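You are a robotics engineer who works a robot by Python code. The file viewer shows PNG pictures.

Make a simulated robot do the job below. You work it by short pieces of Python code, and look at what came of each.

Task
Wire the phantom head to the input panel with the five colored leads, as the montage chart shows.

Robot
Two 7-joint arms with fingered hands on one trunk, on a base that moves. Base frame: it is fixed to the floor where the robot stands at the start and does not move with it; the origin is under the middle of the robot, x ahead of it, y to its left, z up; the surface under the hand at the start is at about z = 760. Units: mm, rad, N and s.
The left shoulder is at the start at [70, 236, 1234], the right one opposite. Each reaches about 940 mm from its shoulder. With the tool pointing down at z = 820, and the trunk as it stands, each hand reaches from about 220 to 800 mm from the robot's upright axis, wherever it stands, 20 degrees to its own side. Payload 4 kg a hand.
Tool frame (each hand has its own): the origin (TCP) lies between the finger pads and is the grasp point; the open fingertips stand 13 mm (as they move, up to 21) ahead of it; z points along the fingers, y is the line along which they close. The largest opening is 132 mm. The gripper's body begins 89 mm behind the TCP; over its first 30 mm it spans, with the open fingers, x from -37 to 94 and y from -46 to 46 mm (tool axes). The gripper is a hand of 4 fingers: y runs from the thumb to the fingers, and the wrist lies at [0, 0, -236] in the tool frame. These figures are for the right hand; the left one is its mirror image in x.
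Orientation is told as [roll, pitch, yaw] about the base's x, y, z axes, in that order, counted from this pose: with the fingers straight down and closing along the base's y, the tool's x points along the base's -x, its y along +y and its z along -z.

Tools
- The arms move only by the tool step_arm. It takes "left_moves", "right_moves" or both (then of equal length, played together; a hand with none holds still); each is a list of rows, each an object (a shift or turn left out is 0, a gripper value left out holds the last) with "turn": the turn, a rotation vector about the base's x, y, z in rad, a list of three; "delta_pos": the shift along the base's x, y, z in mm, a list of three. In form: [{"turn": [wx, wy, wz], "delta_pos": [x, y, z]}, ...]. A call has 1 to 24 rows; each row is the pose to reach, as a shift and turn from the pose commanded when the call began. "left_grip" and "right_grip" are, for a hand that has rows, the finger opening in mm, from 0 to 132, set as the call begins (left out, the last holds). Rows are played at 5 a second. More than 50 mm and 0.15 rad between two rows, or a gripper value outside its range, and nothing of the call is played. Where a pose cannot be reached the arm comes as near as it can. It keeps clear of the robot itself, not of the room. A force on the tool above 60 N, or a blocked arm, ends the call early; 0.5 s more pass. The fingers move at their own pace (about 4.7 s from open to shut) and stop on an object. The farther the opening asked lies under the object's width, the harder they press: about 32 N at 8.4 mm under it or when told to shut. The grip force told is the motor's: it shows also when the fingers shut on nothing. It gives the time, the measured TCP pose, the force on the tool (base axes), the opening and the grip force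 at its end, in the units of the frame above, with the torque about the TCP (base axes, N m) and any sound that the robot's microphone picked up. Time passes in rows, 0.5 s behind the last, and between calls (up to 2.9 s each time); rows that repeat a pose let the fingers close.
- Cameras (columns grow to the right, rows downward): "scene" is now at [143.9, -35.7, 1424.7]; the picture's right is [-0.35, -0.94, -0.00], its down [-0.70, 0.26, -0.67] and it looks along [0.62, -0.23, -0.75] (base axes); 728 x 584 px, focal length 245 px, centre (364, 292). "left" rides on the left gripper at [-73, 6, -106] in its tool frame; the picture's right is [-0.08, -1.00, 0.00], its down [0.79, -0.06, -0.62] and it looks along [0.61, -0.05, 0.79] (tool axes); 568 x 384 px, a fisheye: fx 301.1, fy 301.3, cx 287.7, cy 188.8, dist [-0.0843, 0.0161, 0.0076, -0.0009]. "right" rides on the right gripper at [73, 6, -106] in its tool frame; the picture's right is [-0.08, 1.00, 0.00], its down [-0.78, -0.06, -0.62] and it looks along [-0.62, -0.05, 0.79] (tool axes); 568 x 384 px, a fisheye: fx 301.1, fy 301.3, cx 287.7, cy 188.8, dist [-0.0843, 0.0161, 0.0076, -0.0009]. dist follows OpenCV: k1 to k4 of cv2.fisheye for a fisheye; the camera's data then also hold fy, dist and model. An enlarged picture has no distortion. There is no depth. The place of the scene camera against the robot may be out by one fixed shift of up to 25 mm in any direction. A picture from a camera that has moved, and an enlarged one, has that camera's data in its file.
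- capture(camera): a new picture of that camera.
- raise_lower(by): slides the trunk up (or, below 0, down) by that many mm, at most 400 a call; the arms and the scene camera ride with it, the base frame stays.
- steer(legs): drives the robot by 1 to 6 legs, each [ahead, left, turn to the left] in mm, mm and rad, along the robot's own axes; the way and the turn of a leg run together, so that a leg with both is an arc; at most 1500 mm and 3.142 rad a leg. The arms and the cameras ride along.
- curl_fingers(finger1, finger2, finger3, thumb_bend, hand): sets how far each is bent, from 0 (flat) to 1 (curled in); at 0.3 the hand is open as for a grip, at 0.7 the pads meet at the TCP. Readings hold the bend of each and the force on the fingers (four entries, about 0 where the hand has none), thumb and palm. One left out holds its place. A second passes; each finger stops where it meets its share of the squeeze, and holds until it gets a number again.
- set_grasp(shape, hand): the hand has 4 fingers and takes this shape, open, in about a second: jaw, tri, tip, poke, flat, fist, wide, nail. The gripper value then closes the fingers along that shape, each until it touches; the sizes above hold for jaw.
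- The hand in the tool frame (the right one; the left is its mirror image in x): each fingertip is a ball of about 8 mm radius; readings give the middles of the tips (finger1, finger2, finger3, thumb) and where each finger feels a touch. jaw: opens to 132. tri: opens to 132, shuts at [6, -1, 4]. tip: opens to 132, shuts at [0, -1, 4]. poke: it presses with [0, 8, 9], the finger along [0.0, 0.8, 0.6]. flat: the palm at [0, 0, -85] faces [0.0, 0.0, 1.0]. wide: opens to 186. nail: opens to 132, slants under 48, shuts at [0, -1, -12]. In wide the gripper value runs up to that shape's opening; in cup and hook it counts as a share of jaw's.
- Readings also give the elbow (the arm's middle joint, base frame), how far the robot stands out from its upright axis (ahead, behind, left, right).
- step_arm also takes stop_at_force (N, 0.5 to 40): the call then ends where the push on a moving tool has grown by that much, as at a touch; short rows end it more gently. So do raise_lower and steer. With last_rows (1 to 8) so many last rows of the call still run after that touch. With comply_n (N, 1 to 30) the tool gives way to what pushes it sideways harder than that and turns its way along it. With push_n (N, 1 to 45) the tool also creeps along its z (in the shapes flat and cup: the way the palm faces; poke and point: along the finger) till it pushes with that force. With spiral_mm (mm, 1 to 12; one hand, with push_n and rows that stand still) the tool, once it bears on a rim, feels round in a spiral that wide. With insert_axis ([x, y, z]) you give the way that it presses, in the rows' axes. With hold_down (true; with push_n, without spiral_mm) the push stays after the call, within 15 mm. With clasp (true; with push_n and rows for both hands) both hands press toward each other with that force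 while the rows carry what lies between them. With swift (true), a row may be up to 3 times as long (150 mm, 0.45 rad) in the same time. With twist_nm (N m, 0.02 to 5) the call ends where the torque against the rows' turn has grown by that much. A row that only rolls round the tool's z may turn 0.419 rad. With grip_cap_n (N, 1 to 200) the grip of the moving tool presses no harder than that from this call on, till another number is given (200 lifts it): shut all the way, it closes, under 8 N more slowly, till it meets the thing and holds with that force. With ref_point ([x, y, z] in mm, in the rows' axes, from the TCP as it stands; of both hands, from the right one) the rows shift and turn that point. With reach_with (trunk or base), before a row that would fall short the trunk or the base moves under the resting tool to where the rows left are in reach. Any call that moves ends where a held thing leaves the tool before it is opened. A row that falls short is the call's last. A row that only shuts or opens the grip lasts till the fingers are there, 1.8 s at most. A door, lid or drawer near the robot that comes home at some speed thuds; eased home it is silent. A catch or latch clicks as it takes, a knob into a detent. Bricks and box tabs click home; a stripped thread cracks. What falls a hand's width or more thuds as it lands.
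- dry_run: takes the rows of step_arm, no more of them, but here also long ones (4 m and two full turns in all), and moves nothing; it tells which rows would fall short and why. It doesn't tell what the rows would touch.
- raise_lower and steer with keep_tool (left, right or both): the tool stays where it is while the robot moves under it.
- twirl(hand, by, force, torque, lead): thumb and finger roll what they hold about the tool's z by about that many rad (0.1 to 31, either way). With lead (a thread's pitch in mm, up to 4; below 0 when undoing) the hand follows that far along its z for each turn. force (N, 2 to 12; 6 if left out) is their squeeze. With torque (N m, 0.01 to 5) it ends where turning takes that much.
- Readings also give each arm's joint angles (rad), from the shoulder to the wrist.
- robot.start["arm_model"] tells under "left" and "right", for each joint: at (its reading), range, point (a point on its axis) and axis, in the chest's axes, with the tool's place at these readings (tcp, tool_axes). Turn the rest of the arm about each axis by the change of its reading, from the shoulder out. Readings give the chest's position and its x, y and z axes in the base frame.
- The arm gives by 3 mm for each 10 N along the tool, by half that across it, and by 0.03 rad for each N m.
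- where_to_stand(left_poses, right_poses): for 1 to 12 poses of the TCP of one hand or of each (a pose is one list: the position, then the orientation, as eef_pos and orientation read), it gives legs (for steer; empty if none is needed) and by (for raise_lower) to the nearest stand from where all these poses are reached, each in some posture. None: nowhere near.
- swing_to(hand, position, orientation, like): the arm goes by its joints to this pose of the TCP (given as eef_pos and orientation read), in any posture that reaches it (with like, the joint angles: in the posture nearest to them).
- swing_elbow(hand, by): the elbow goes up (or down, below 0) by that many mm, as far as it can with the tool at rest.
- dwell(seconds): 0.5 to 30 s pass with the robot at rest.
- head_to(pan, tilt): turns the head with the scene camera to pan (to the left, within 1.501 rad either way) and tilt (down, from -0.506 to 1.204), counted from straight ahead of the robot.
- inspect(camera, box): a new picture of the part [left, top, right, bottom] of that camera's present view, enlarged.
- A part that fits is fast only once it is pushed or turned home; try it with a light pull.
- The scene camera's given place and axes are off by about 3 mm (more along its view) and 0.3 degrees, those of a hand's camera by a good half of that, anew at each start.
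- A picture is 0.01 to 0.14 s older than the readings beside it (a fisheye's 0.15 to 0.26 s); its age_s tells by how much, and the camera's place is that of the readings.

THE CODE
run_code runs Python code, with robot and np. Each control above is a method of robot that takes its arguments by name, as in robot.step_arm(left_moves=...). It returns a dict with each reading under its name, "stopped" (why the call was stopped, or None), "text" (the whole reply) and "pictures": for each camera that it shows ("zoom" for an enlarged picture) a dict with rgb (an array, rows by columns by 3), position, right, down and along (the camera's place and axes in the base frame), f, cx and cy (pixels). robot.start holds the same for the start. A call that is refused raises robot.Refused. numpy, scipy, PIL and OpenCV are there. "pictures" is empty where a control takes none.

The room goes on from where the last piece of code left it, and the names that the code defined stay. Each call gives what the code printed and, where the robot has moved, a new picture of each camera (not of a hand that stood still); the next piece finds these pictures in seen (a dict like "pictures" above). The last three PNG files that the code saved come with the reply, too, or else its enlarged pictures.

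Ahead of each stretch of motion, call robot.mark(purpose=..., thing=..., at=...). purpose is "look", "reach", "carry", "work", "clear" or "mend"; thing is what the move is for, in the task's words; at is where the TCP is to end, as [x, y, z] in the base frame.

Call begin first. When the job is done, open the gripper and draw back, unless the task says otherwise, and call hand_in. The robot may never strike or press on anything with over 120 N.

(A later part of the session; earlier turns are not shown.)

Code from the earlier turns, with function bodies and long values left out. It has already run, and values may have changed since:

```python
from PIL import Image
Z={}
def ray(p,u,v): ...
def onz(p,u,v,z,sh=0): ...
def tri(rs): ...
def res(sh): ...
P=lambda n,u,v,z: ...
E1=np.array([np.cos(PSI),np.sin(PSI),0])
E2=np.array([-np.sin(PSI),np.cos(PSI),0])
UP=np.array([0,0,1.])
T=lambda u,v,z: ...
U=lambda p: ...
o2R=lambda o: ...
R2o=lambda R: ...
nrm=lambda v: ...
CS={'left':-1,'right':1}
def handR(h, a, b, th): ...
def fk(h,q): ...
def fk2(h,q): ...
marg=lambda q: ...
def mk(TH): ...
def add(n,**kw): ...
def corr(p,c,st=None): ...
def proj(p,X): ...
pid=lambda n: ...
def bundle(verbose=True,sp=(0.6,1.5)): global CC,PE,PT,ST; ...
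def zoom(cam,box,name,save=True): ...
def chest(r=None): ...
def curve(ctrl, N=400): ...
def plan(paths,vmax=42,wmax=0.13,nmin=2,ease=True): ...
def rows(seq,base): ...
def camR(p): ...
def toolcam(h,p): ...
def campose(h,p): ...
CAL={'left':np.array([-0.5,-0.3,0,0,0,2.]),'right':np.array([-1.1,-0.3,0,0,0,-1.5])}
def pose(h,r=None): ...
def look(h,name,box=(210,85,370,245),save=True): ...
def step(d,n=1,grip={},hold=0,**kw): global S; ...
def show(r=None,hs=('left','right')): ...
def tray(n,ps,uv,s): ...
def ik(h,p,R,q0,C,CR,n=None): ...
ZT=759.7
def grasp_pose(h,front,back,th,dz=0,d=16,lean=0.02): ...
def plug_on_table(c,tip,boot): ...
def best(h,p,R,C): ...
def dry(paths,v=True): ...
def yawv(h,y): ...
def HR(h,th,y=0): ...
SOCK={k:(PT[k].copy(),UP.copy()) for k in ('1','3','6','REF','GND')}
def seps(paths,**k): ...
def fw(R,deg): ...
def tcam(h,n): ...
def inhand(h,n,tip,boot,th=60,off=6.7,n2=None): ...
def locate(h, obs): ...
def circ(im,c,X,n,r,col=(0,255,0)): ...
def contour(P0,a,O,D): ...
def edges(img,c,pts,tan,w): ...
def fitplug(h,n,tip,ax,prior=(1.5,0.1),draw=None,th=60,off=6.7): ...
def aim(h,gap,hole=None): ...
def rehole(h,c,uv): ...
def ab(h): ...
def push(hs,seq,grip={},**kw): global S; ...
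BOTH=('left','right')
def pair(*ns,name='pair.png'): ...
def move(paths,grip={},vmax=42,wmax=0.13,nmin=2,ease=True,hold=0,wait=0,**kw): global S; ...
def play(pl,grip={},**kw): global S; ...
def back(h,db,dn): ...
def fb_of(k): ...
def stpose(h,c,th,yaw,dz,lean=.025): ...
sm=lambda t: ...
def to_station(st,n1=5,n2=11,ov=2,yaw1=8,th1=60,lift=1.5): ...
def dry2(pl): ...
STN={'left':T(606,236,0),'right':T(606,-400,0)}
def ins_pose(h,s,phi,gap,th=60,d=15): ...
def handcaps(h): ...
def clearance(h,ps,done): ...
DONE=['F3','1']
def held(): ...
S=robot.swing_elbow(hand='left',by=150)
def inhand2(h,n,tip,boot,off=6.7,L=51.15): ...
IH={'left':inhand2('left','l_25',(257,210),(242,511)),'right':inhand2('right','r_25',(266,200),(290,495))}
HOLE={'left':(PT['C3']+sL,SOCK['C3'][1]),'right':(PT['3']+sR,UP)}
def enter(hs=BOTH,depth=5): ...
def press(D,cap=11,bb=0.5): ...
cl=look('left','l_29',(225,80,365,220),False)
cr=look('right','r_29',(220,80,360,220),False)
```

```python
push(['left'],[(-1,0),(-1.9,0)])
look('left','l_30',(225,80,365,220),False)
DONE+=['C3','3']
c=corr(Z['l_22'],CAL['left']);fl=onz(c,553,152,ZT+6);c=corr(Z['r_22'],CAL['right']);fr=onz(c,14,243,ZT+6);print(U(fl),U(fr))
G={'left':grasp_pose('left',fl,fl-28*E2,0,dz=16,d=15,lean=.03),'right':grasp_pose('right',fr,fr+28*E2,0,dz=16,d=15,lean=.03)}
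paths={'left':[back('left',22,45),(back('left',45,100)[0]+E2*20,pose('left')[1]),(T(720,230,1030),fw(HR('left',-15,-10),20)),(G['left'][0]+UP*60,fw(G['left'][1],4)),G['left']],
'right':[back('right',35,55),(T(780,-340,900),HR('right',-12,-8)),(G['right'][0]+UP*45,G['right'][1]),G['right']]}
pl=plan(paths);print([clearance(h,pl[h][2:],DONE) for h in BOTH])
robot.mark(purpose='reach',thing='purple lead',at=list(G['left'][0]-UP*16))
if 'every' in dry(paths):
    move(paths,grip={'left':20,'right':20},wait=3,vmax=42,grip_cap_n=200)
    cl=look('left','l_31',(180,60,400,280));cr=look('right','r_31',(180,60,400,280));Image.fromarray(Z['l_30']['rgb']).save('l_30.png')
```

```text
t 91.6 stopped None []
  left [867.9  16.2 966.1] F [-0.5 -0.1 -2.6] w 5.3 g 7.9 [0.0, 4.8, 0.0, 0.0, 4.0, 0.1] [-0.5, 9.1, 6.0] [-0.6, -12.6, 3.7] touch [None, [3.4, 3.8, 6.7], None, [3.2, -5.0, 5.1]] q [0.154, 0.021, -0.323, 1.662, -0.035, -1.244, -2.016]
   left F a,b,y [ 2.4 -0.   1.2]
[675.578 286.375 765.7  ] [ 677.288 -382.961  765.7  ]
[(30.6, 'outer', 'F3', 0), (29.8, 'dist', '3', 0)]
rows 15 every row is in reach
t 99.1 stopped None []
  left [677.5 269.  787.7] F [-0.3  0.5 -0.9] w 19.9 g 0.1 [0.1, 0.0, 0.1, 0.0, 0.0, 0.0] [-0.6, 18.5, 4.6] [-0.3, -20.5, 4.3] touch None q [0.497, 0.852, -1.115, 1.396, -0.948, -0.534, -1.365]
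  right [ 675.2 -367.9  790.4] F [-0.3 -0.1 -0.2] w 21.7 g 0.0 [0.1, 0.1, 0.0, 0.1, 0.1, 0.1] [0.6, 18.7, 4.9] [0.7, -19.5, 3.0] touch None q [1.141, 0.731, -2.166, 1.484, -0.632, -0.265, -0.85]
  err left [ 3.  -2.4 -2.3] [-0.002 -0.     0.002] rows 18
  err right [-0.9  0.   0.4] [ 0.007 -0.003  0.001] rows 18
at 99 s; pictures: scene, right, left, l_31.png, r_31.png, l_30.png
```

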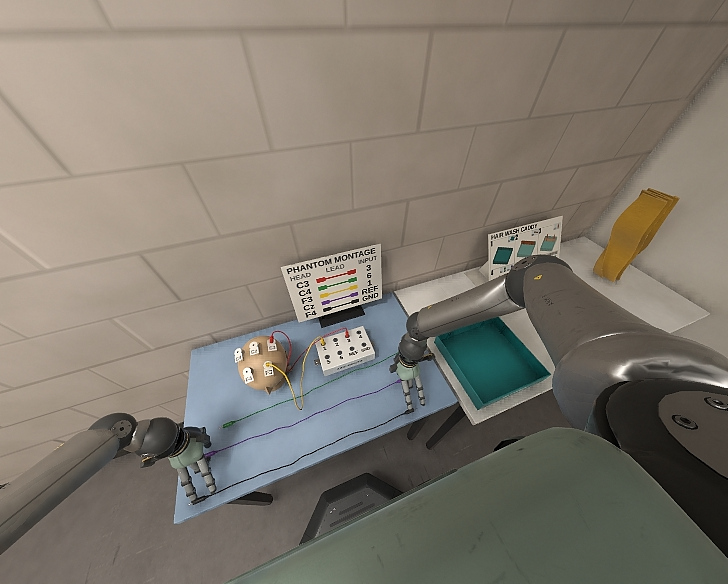

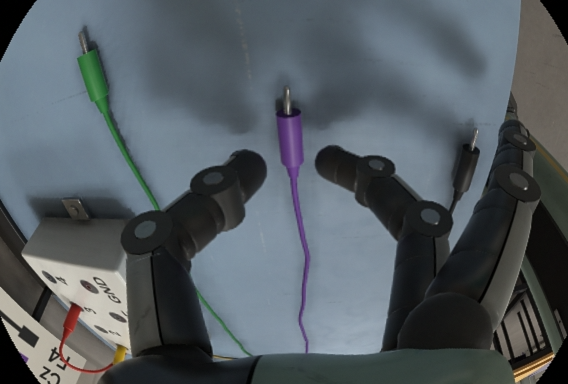

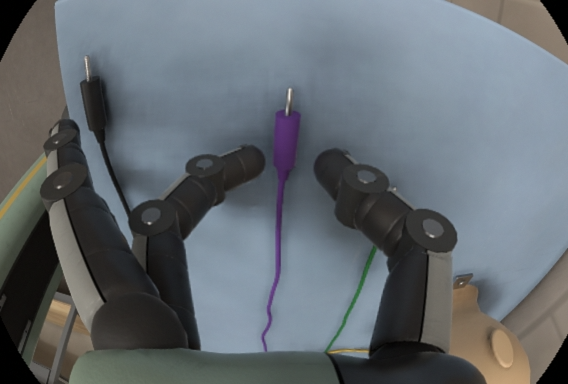

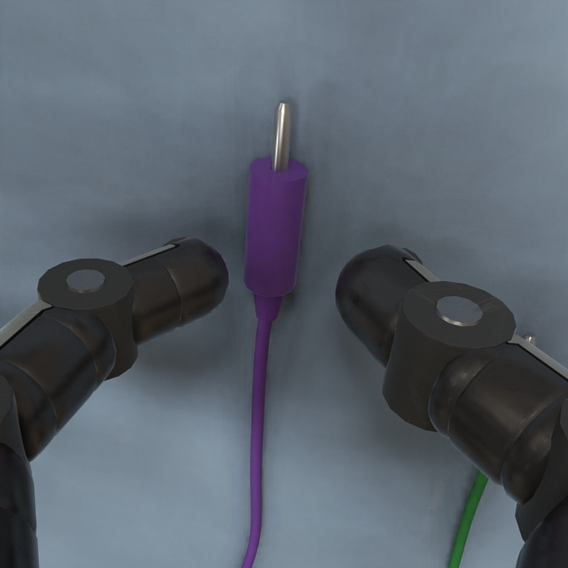

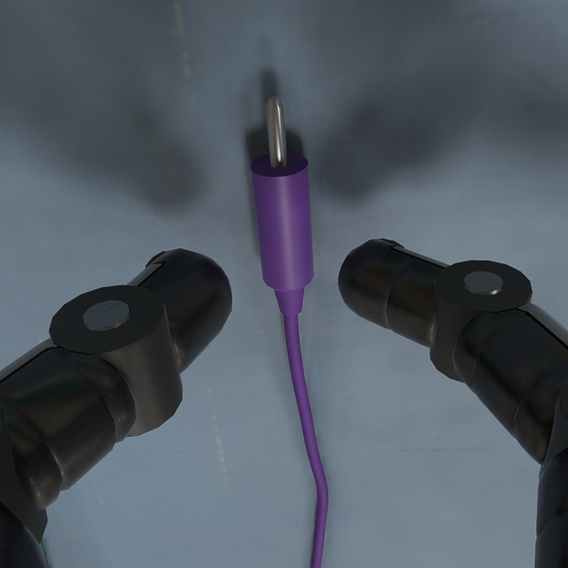

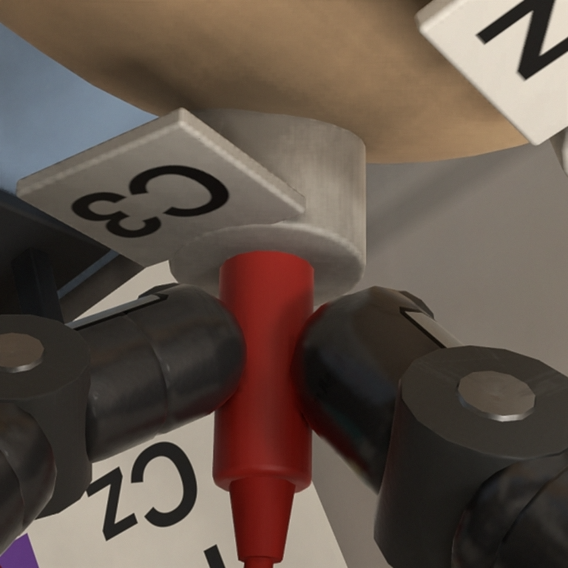

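```python
FB={'left':plug_on_table(cl,(285,103),(265.5,319)),'right':plug_on_table(cr,(274.5,97),(291,313))}
G={h:grasp_pose(h,*FB[h],0,dz=-0.2,d=15.5,lean=-.04) for h in FB}
move({h:[(G[h][0]+UP*8,G[h][1]),G[h]] for h in G},vmax=6)
if not S['stopped'] and all(S[h+'_force'][2]<12 for h in BOTH):
    step({h:UP*np.clip((S[h+'_force'][2]-2.5)/2.5,-1,3) for h in BOTH},n=1,hold=3,grip={'left':0,'right':0},grip_cap_n=3.5)
cl=look('left','l_32',save=False);cr=look('right','r_32',save=False);pair('l_32','r_32');print(S['left_fingertips'],S['right_fingertips'])
```

```text
plug [677.9 271.1 765.7] len 51.6 dir [0.006 1.    0.   ]
plug [ 677.6 -369.3  765.7] len 52.1 dir [-0.001 -1.     0.   ]
t 100.6 stopped None []
  left [674.5 269.9 775.4] F [ 0.5 -0.5  0.5] w 19.8 g 0.1 [0.0, 0.0, 0.0, 0.1, 0.5, 0.0] [-0.6, 18.5, 4.6] [-0.5, -20.6, 4.1] touch [None, None, None, [3.6, -22.7, 14.7]] q [0.531, 0.792, -1.127, 1.288, -1.009, -0.506, -1.386]
  right [ 674.4 -368.3  775. ] F [ 0.7 -0.5  1.3] w 22.2 g 0.0 [0.1, 0.0, 0.0, 0.0, 1.7, 0.0] [0.6, 18.7, 4.9] [0.7, -19.5, 3.0] touch [None, None, None, [-4.1, -22.8, 13.7]] q [1.115, 0.663, -2.159, 1.37, -0.688, -0.178, -0.845]
  err left [-2.6  0.3  0.3] [ 0.004 -0.002 -0.002] rows 5
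  err right [-2.4 -0.5 -0.1] [-0.007 -0.001  0.   ] rows 5
t 102.7 stopped None []
  left [674.3 270.4 774.9] F [ 0.5 -0.8  1.3] w 5.4 g 3.1 [0.0, 4.0, 0.1, 0.0, 4.4, 0.0] [-0.5, 12.2, 5.7] [-0.1, -11.6, 4.1] touch [None, [0.0, 6.1, 7.8], None, [-0.3, -4.7, 8.5]] q [0.531, 0.792, -1.127, 1.285, -1.009, -0.504, -1.388]
  right [ 674.6 -368.7  775. ] F [ 1.7 -0.9  4.7] w 6.5 g 3.3 [0.0, 3.1, 0.0, 0.0, 6.8, 0.0] [-0.1, 10.5, 4.3] [-0.2, -12.6, 3.2] touch [None, [0.0, 4.9, 7.0], None, [-0.7, -11.2, 9.1]] q [1.115, 0.665, -2.157, 1.37, -0.684, -0.18, -0.846]
[[-23.3, 90.4, -1.9], [-0.5, 12.2, 5.7], [22.8, 91.3, -3.2], [-0.1, -11.6, 4.1]] [[22.9, 89.4, -3.4], [-0.1, 10.5, 4.3], [-22.7, 92.5, -3.8], [-0.2, -12.6, 3.2]]
at 103 s; pictures: scene, right, left, pair.png
```

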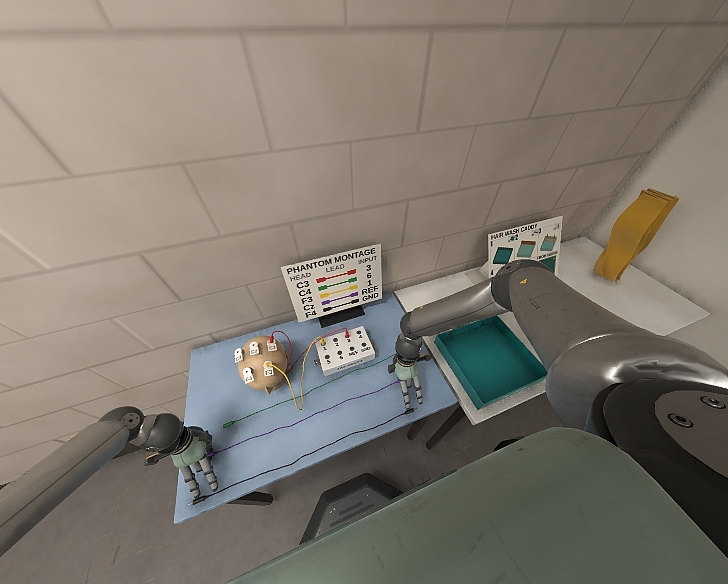

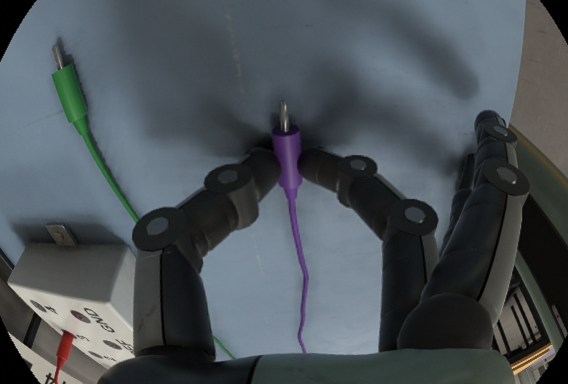

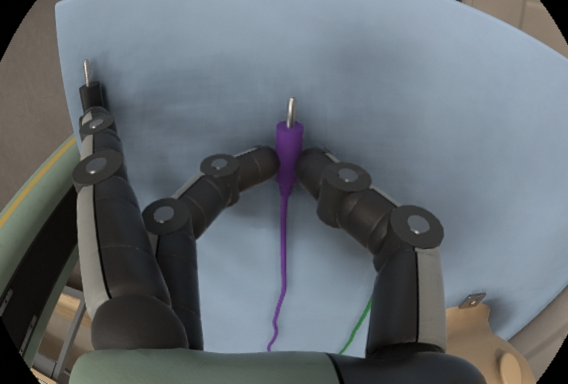

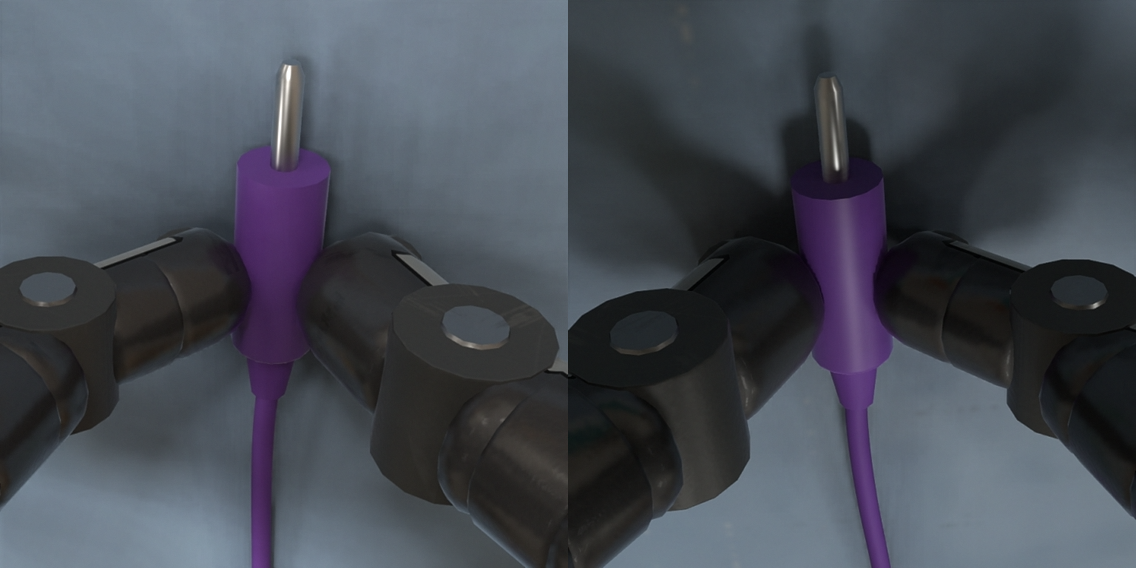

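```python
def drag(st,n,yaw1=8,lean0=-.04,lean1=.04,leanm=-.08,bulge={}):
    pl={}
    for h in st:
        p,R=pose(h);c0=p+R@np.array([0,-1,4.2]);a=CS[h]*R[:,0];y0=np.degrees(np.arctan2(a@E1,-CS[h]*a@E2));seq=[]
        for i in range(1,n+1):
            s=sm(i/n);c=c0+(st[h]-c0)*s+bulge.get(h,0)*np.sin(np.pi*s);u=c@E1
            ln=leanm if u>640 else leanm+(lean1-leanm)*(640-u)/(640-st[h]@E1)
            seq.append(stpose(h,c,0,y0+(yaw1-y0)*s,1.5 if i<n else 1.0,lean=ln))
        pl[h]=seq
    return pl
def tilt(st,sh={},n=11,yaw1=8,lean=.04):
    return {h:[stpose(h,st[h]+yawv(h,yaw1)*sh.get(h,0)*sm(i/n),60*sm(i/n),yaw1,1.5 if i<n-1 else (0.3 if i<n else -0.7),lean=lean) for i in range(1,n+1)] for h in st}
pl=drag(STN,7)
robot.mark(purpose='carry',thing='purple lead',at=list(pl['left'][-1][0]))
play(pl)
cl=look('left','l_33',save=False);cr=look('right','r_33',save=False);pair('l_33','r_33',name='p1.png')
pl=tilt(STN,{'left':2.5,'right':0})
if not S['stopped'] and held() and 'every' in dry2(pl):
    robot.mark(purpose='reach',thing='purple lead',at=list(pl['left'][-1][0]))
    play(pl,grip={'left':19,'right':19},grip_cap_n=200)
    cl=look('left','l_34',save=False);cr=look('right','r_34',save=False);pair('l_34','r_34')
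```

```text
t 104.5 stopped None []
  left [605.4 235.9 776.3] F [-0.6  0.2  2.8] w 5.3 g 3.5 [0.1, 4.4, 0.1, 0.1, 4.4, 0.0] [-0.5, 12.2, 5.7] [-0.1, -11.6, 4.1] touch [None, [0.4, 6.4, 8.5], None, [-0.1, -4.4, 6.7]] q [0.389, 0.904, -1.192, 1.587, -0.822, -0.621, -1.429]
  right [ 601.9 -399.9  773.6] F [-0.5  1.3  4.3] w 6.4 g 3.1 [0.0, 6.3, 0.1, 0.0, 5.1, 0.1] [-0.1, 10.5, 4.3] [-0.2, -13.4, 3.8] touch [None, [0.0, 4.0, 8.9], None, [0.7, -6.4, 6.8]] q [1.012, 0.887, -2.129, 1.6, -0.534, -0.384, -1.107]
  err left [ 0.5 -0.3  1.2] [-0.003  0.005 -0.002] rows 7
  err right [-3.   0.3 -1.5] [-0.003  0.004 -0.001] rows 7
held [True, True]
every row is in reach
t 107.1 stopped None []
  left [604.  235.3 773. ] F [-0.1  0.1  1.4] w 17.3 g 0.0 [0.1, 2.3, 0.0, 0.0, 0.1, 0.0] [0.6, 18.5, 5.9] [-0.2, -19.4, 4.3] touch [None, [5.2, 17.0, 15.2], None, None] q [0.377, 0.222, -1.232, 0.885, -1.079, -1.787, -1.091]
  right [ 606.7 -396.1  772.1] F [-0.   2.5 13.9] w 19.0 g 0.1 [0.0, 7.7, 0.1, 0.0, 6.5, 0.0] [0.0, 17.8, 5.2] [-0.4, -18.9, 3.5] touch [None, [-5.3, 17.6, 14.5], None, [-6.7, -19.8, 14.8]] q [0.695, -0.11, -2.442, 0.574, -1.473, -0.602, -0.278]
  err left [-0.8  0.2  1.9] [-0.004 -0.004 -0.   ] rows 11
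  err right [2.3 0.5 1. ] [-0.012 -0.     0.006] rows 11
at 107 s; pictures: scene, right, left, p1.png, pair.png
```

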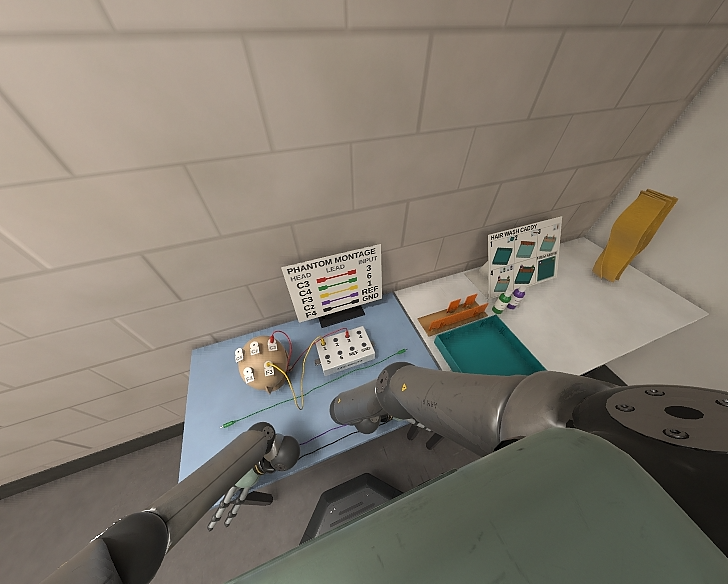

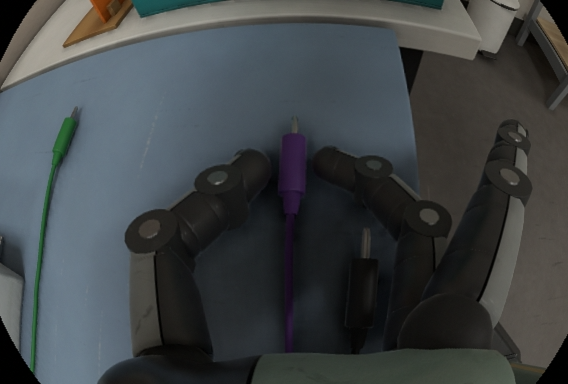

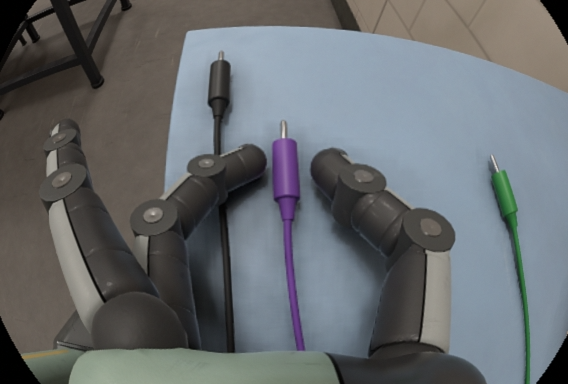

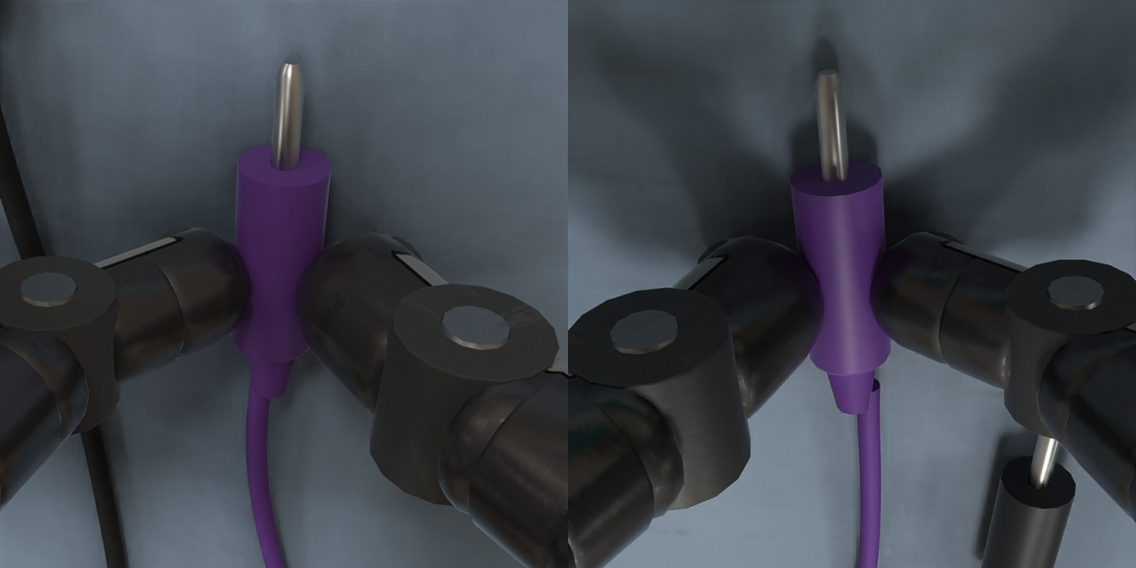

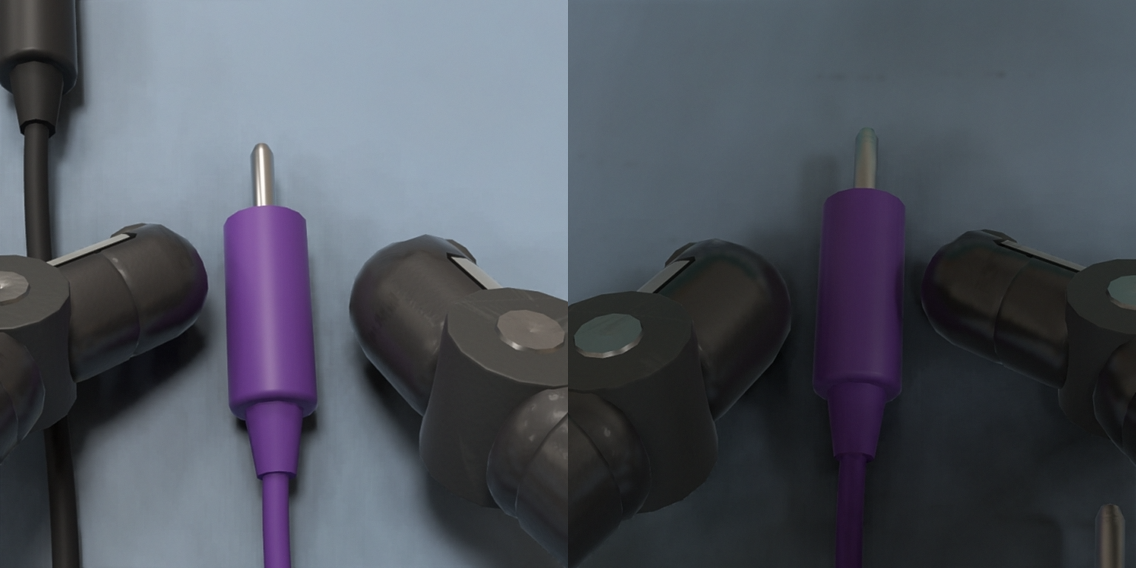

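```python
def close_on(meas,dwant={'left':16,'right':17}):
    d={}
    for h,(n,t,b) in meas.items():
        tp,a=inhand(h,n,t,b);p,R=pose(h);a0=np.array([CS[h]*.5,0,.866]);yaw=np.cross(R@a0,R@a)[2]
        dn=(tp@a0-3.7)-14;sh=np.clip(dn-dwant[h],-3,3);print(' d',dn,'yaw',yaw)
        d[h]=(UP*np.clip((S[h+'_force'][2]-5.5)/3,-2,3)+R@a0*sh,UP*yaw*0.85)
    step(d,n=1,hold=3,grip={h:0 for h in d},grip_cap_n=5)
close_on({'left':('l_34',(262,143),(277,473)),'right':('r_34',(299,128),(285.5,456))})
if held():
    robot.mark(purpose='carry',thing='purple lead',at=list(ins_pose('left','Cz',0,12)[0]))
    step({'left':(UP*10,-E1*0.04),'right':(UP*10,E1*0.05)},n=3);held()
cl=look('left','l_35',save=False);cr=look('right','r_35',save=False);pair('l_35','r_35')
for phi in (-30,-20,-10,0,20,50,60,70): print(phi,clearance('left',[ins_pose('left','Cz',phi,0,d=16)],DONE),best('left',*ins_pose('left','Cz',phi,0),chest()[0]))
for phi in (0,15,25,35,45): print(phi,clearance('right',[ins_pose('right','REF',phi,g,d=16) for g in (0,-14)],DONE),clearance('right',[ins_pose('right','6',phi,g,d=16) for g in (0,-14)],DONE+['REF']))
zoom('scene',[225,310,385,425],'s35');
```

```text
left tip [-9.9  3.4 30.5] axis [-0.498  0.08   0.863] len 50.9
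 d 13.661298385546448 yaw 0.08034058630310409
right tip [11.2  3.6 32.8] axis [0.498 0.081 0.863] len 51.2
 d 16.328377981818765 yaw -0.08110898312483558
t 108.4 stopped None []
  left [603.3 234.  771. ] F [-0.8  1.3  6.2] w 6.4 g 5.4 [0.1, 9.0, 0.0, 0.0, 4.2, 0.0] [0.0, 13.3, 6.5] [-0.2, -12.1, 2.9] touch [None, [3.3, 9.6, 10.1], None, [2.2, -4.0, 6.1]] q [0.379, 0.19, -1.18, 0.826, -1.056, -1.792, -1.108]
  right [ 606.3 -396.9  771.8] F [ 2.3 -0.2  6.8] w 6.9 g 5.1 [0.1, 4.3, 0.1, 0.1, 9.4, 0.0] [-0.3, 11.9, 5.1] [-0.5, -13.3, 3.9] touch [None, [-3.0, 5.3, 6.3], None, [-4.5, -11.2, 10.4]] q [0.688, -0.126, -2.414, 0.497, -1.47, -0.557, -0.309]
held [True, True]
t 109.5 stopped None []
  left [604.  232.8 780.8] F [ 0.1  0.1 -0.4] w 5.7 g 3.1 [0.0, 3.3, 0.1, 0.0, 3.3, 0.0] [0.4, 11.6, 6.2] [0.3, -12.2, 3.7] touch [None, [2.1, 6.8, 5.3], None, [1.9, -4.5, 5.1]] q [0.332, 0.232, -1.072, 0.944, -1.122, -1.852, -1.098]
  right [ 605.5 -396.1  780.5] F [ 0.8 -0.1  0.1] w 6.2 g 2.8 [0.1, 3.1, 0.1, 0.1, 3.1, 0.0] [-0.3, 11.9, 5.1] [-0.5, -13.3, 3.9] touch [None, [-2.2, 5.6, 5.4], None, [-1.7, -4.9, 5.0]] q [0.813, -0.086, -2.532, 0.785, -1.466, -0.429, -0.133]
held [True, True]
-30 (46.1, 'dist', 'C3', 0) [0.44, 0.44]
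-20 (41.2, 'outer', 'F3', 0) [0.49, 0.49]
-10 (27.6, 'outer', 'F3', 0) [0.53, 0.53]
0 (15.1, 'outer', 'F3', 0) [0.57, 0.57]
20 (9.3, 'outer', 'F3', 0) [0.65, 0.65]
50 (-1.0, 'outer', 'F3', 0) [0.74, 0.64]
60 (9.7, 'outer', 'F3', 0) [0.76, 0.65]
70 (8.3, 'outer', 'C3', 0) [0.76, 0.72]
0 (7.0, 'mid', '3', 1) (10.5, 'prox', '3', 1)
15 (16.9, 'mid', '3', 1) (2.4, 'mid', '3', 1)
25 (23.2, 'mid', '3', 1) (5.0, 'mid', '3', 1)
35 (29.7, 'mid', '3', 1) (12.1, 'prox', 'REF', 1)
45 (36.3, 'mid', '3', 1) (5.3, 'mid', 'REF', 1)
at 109 s; pictures: scene, right, left, pair.png, s35.png
```

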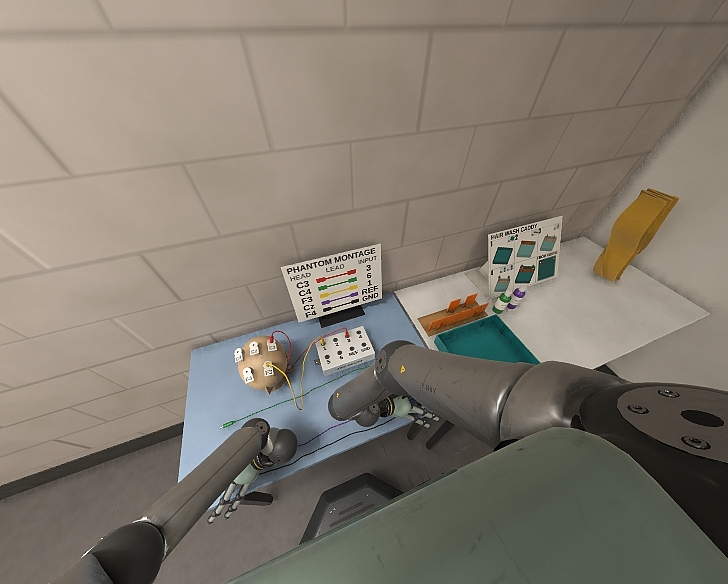

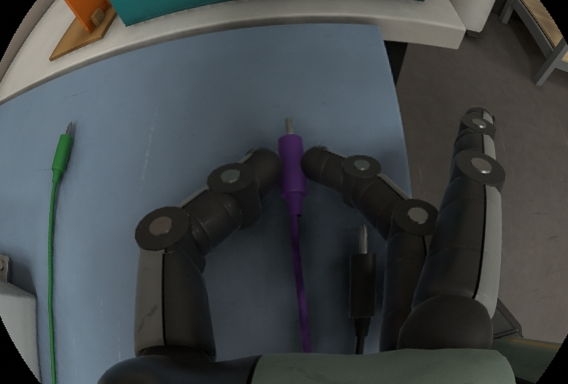

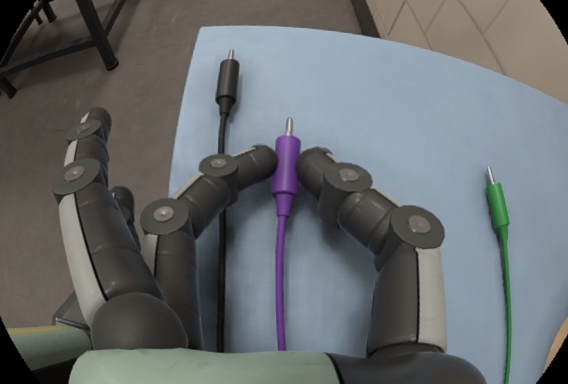

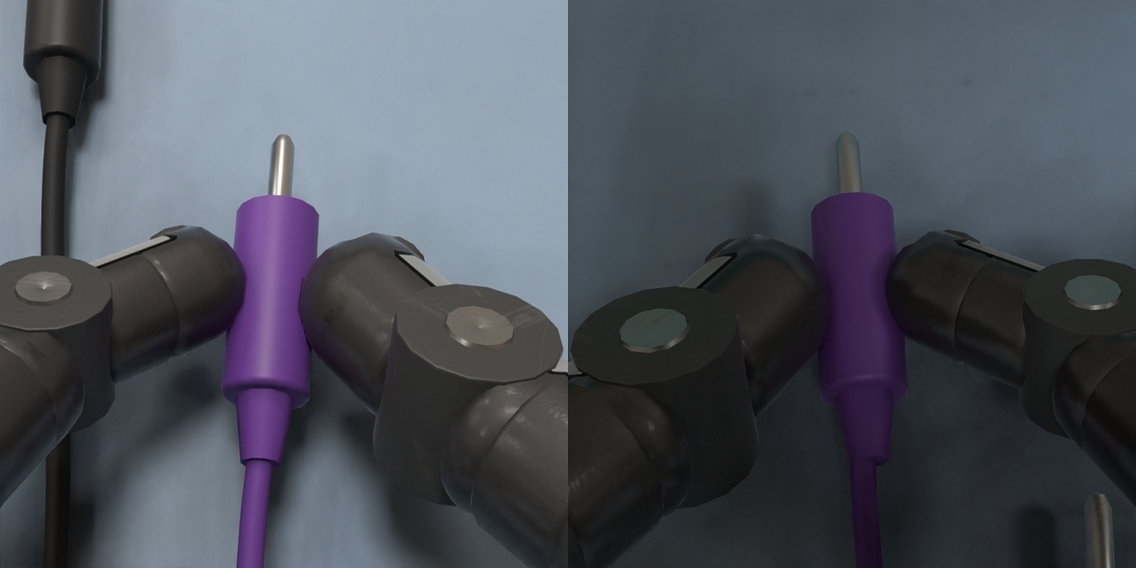

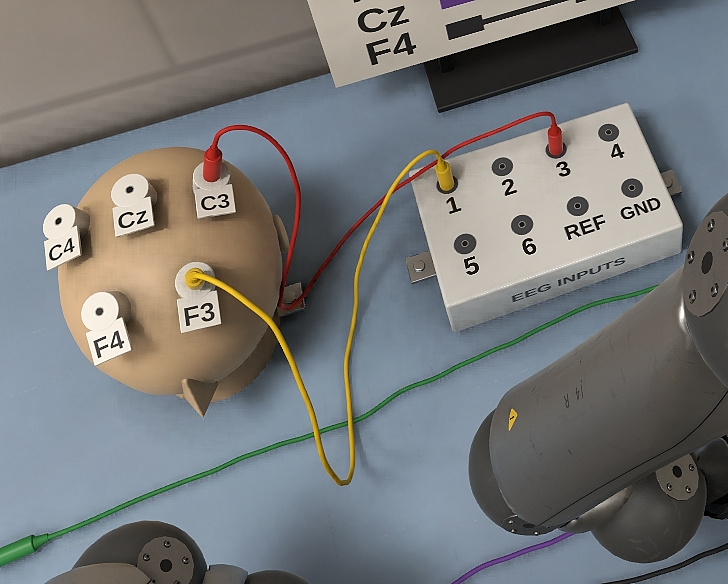

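```python
OFS={'left':T(0,2,1.5),'right':T(-1,1,4)}
IL,IR=ins_pose('left','Cz',-8,9,d=15),ins_pose('right','REF',25,9,d=15.5)
LUP=[(T(607,229,800),HR('left',45,5)),(T(625,225,830),fw(HR('left',12,0),14)),(T(680,205,900),fw(HR('left',-15,0),30))]
paths={'left':LUP+[(T(715,110,1070),fw(HR('left',-22,0),22)),(T(770,50,1125),fw(IL[1],6)),(ins_pose('left','Cz',-8,100)[0],IL[1]),IL],
'right':[(T(606,-392,803),HR('right',42,5)),(T(610,-380,860),HR('right',18,3)),(T(650,-330,980),fw(HR('right',-15,-10),5)),(T(720,-270,1000),IR[1]),(T(790,-250,920),IR[1]),(IR[0]+T(-3,0,25),IR[1]),IR]}
seps(paths,vmax=46,wmax=.14);pl=plan(paths,46,.14);print([clearance(h,pl[h],DONE) for h in BOTH])
if 'every' in dry(paths):
    move(paths,vmax=46,wmax=.14)
    cl=look('left','l_36',(215,60,385,230),False);cr=look('right','r_36',(205,60,375,230),False);pair('l_36','r_36',name='p1.png')
    zoom('left',[130,0,370,170],'l_36w',False);zoom('right',[140,10,370,160],'r_36w',False);pair('l_36w','r_36w')
```

```text
[((605, 233, 786), (606, -395, 784), 628), ((607, 231, 794), (606, -394, 792), 624), ((610, 229, 803), (606, -392, 803), 620), ((613, 228, 811), (607, -389, 816), 616), ((618, 227, 817), (608, -386, 830), 613), ((623, 225, 826), (610, -382, 847), 607), ((631, 222, 837), (614, -376, 865), 599), ((642, 219, 851), (619, -369, 885), 589), ((655, 214, 868), (625, -361, 906), 576), ((670, 203, 895), (632, -352, 927), 557), ((685, 185, 934), (641, -342, 947), 529), ((695, 164, 973), (652, -331, 965), 496), ((704, 142, 1012), (666, -317, 980), 461), ((715, 119, 1049), (685, -300, 990), 424), ((731, 94, 1083), (712, -280, 990), 385), ((757, 68, 1108), (741, -265, 974), 359), ((799, 59, 1114), (766, -257, 948), 358), ((838, 69, 1095), (790, -251, 921), 366), ((859, 73, 1056), (815, -245, 894), 360), ((868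, 75, 1022), (829, -243, 869), 354), ((870, 75, 1005), (832, -243, 855), 352)]
[(28.2, 'outer', 'F3', 20), (24.9, 'mid', '3', 20)]
rows 23 every row is in reach
t 114.2 stopped None []
  left [ 869.3   75.  1002.7] F [-0.8 -1.5 -0.5] w 5.8 g 3.2 [0.1, 3.5, 0.0, 0.0, 3.3, 0.0] [0.4, 11.6, 6.2] [0.3, -12.2, 3.7] touch [None, [1.6, 5.9, 6.6], None, [2.4, -5.5, 5.1]] q [1.112, 0.625, -1.3, 1.194, -1.138, 0.106, -1.279]
  right [ 829.6 -241.6  854.2] F [-0.5 -0.2  0.1] w 4.6 g 3.0 [0.0, 3.4, 0.0, 0.0, 3.5, 0.0] [-0.3, 11.9, 5.1] [0.3, -11.7, 4.7] touch [None, [-1.8, 5.8, 6.0], None, [-2.3, -4.7, 5.7]] q [1.121, 0.66, -1.944, 1.26, -0.394, 0.115, -0.532]
  err left [-1.   0.3 -2. ] [-0.004 -0.002 -0.   ] rows 21
  err right [-2.5  1.  -1. ] [ 0.     0.002 -0.   ] rows 21
at 114 s; pictures: scene, right, left, p1.png, pair.png
```

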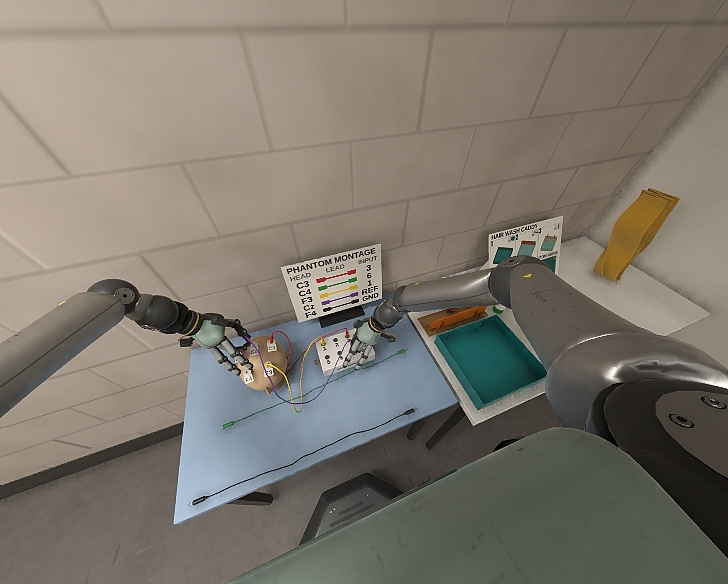

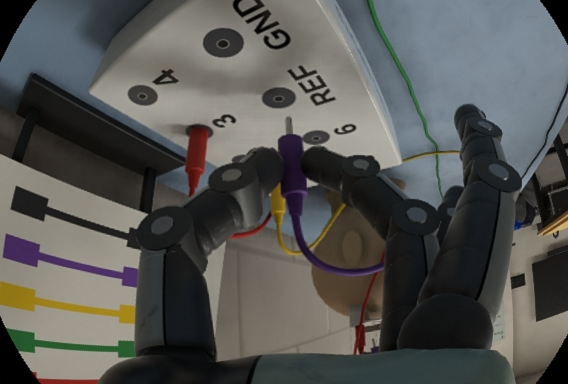

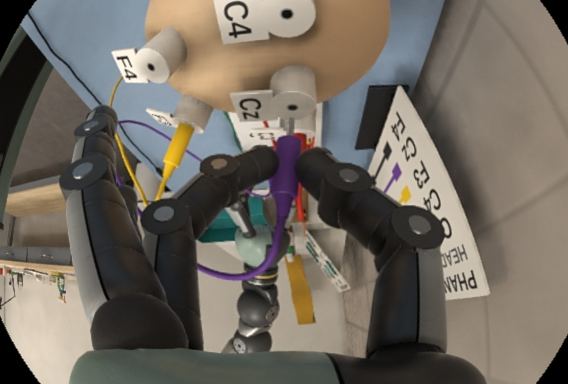

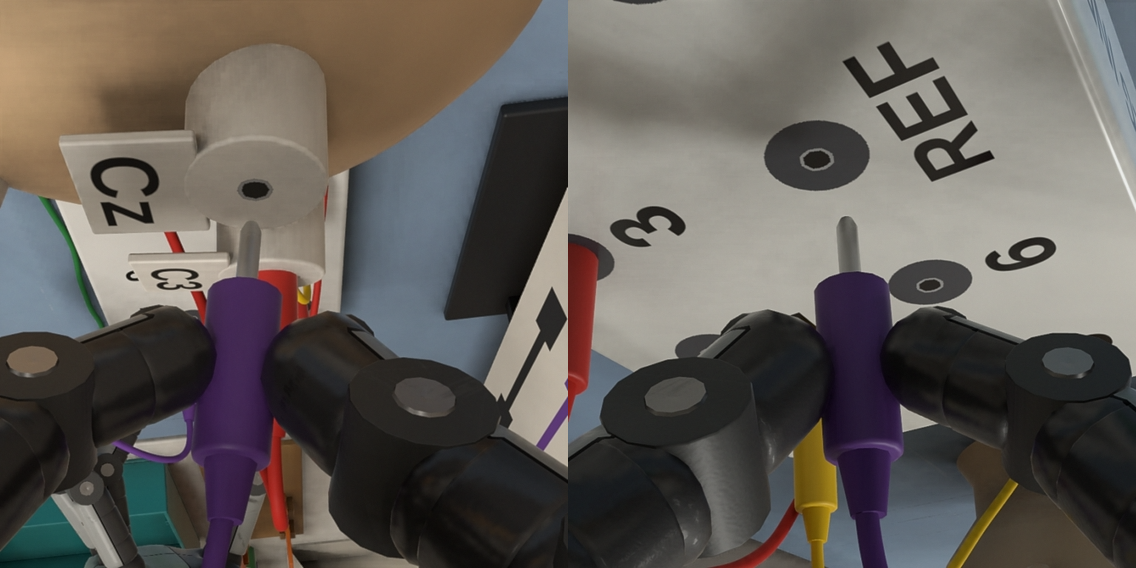

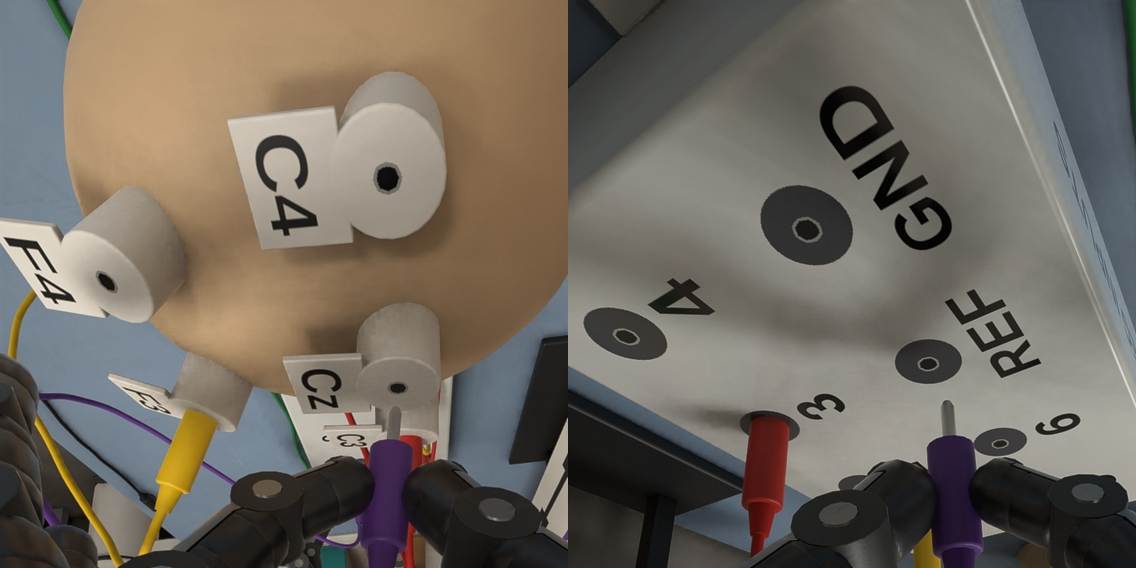

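```python
IH={'left':inhand2('left','l_36',(252,220),(225,521)),'right':inhand2('right','r_36',(278.5,216),(301,515))}
sL=locate('left',[('l_36','Cz',255.5,189.5),('l_36w','C4',387,178),('l_36w','F4',106.5,282)])
sR=locate('right',[('r_36','REF',249,159),('r_36','6',362.5,285),('r_36w','4',58,336.5),('r_36w','GND',238.5,229)])
HOLE={'left':(PT['Cz']+sL,SOCK['Cz'][1]),'right':(PT['REF']+sR,UP)}
rehole('left',cl,(255.5,189.5));rehole('right',cr,(249,159))
move({h:[aim(h,5),aim(h,2.8)] for h in IH},vmax=8,nmin=3)
cl=look('left','l_37',(225,80,365,220),False);cr=look('right','r_37',(220,80,360,220),False);pair('l_37','r_37')
```

```text
left tip [-11.4  -0.4  31.4] axis [-0.525 -0.042  0.85 ] th 58.3
right tip [11.4  0.5 32.2] axis [ 0.512 -0.024  0.858] th 59.2
left shift [-1.   2.8  1.3] res [0.36 0.15 0.45]
right shift [-0.4  0.9  1.1] res [0.17 0.17 0.28 0.14]
left hole moved [-0.  -0.2  0.3] gap 8.5 lat [-0.2  2.9 -0. ]
right hole moved [-0.1 -0.1 -0.1] gap 13.3 lat [-4.8  0.8  0. ]
t 115.4 stopped None []
  left [872.2  71.6 998. ] F [-0.1 -0.5 -0.3] w 5.7 g 3.1 [0.0, 3.1, 0.0, 0.0, 3.0, 0.1] [0.4, 11.6, 6.2] [0.3, -12.2, 3.7] touch [None, [1.7, 6.0, 6.6], None, [1.8, -5.5, 5.4]] q [1.127, 0.571, -1.316, 1.082, -1.168, 0.168, -1.309]
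  right [ 834.9 -244.4  843. ] F [ 0.3 -0.1  0.3] w 5.9 g 2.8 [0.0, 3.7, 0.1, 0.0, 3.6, 0.0] [-0.3, 11.9, 5.1] [0.3, -11.7, 4.7] touch [None, [-1.3, 5.7, 5.1], None, [-2.0, -5.3, 4.7]] q [1.096, 0.628, -1.939, 1.175, -0.384, 0.182, -0.543]
  err left [-0.4 -3.4 -0.1] [-0.001  0.001  0.001] rows 3
  err right [-0.2 -0.5 -2.4] [-0.    -0.001  0.   ] rows 3
at 115 s; pictures: scene, right, left, pair.png
```

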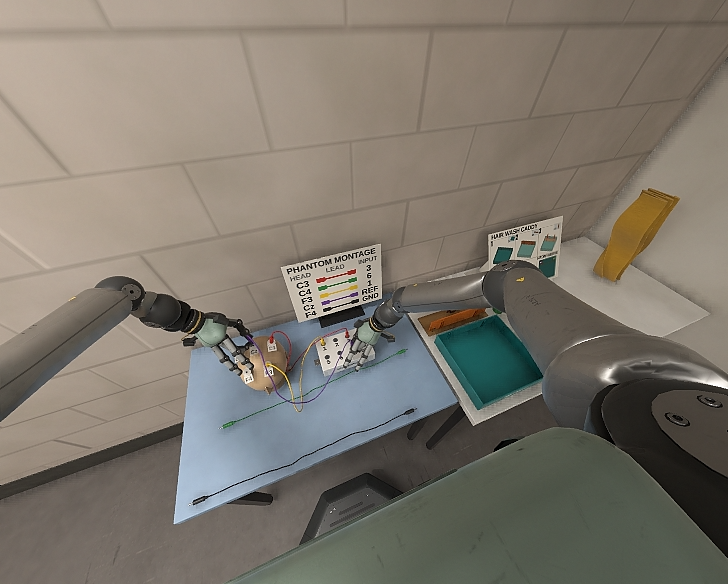

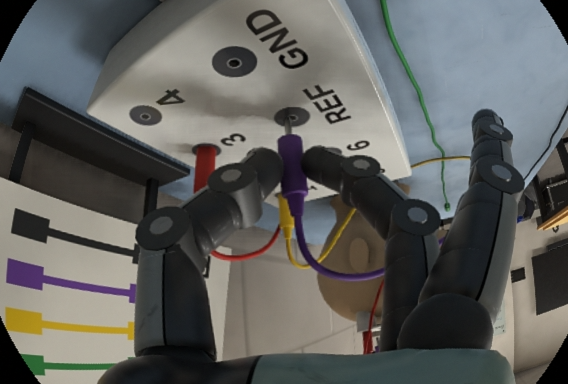

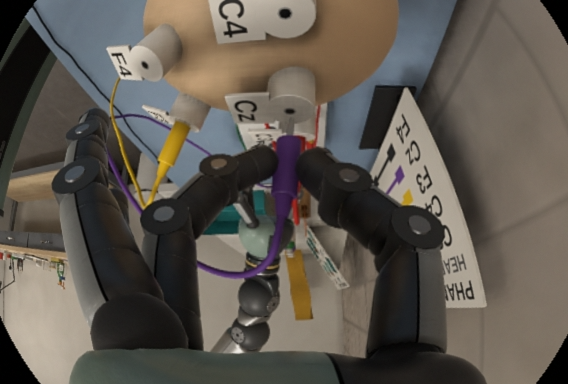

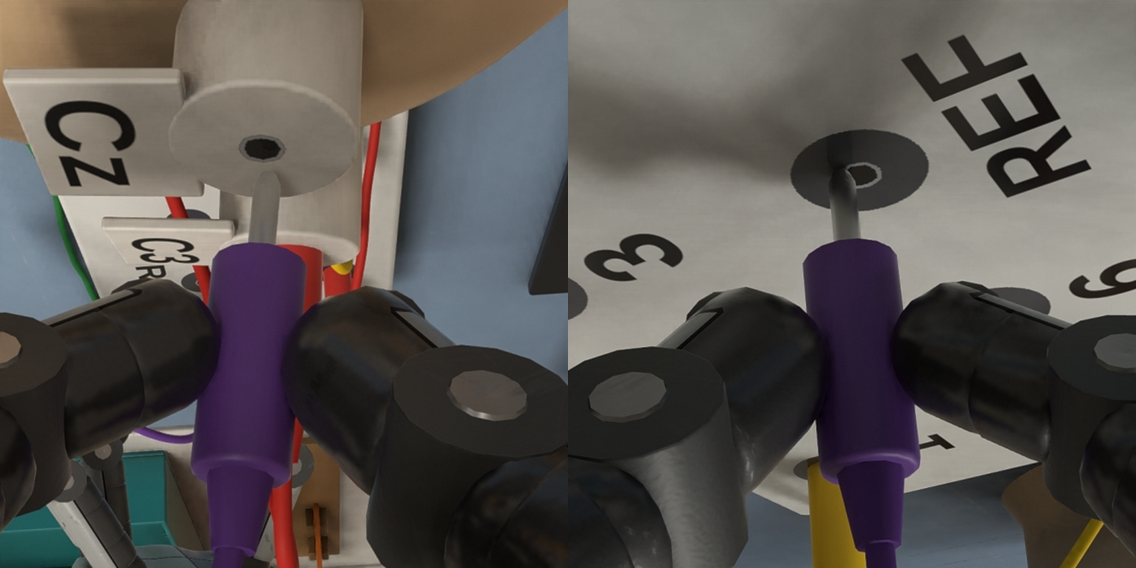

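```python
zoom('left',[130,0,370,170],'l_37w',False);zoom('right',[120,25,350,160],'r_37w',False);pair('l_37w','r_37w')
cl=look('left','l_38',(225,80,365,220),False);cr=look('right','r_38',(220,80,360,220),False);pair('l_38','r_38',name='p1.png')
for n in ('l_36','l_36w','r_36','r_36w','l_37','l_38','r_37','r_38'): print(n,U(Z[n]['position']),Z[n]['age_s'])
```

```text
l_36 [ 873.364  193.152 1059.7  ] 0.193
l_36w [ 873.364  193.152 1059.7  ] 0.193
r_36 [ 775.003 -344.964  911.4  ] 0.257
r_36w [ 775.003 -344.964  911.4  ] 0.257
l_37 [ 879.345  189.793 1050.3  ] 0.205
l_38 [ 879.345  189.793 1050.3  ] 0.205
r_37 [ 780.848 -348.571  898.2  ] 0.235
r_38 [ 780.848 -348.571  898.2  ] 0.235
at 115 s; pictures: pair.png, p1.png
```

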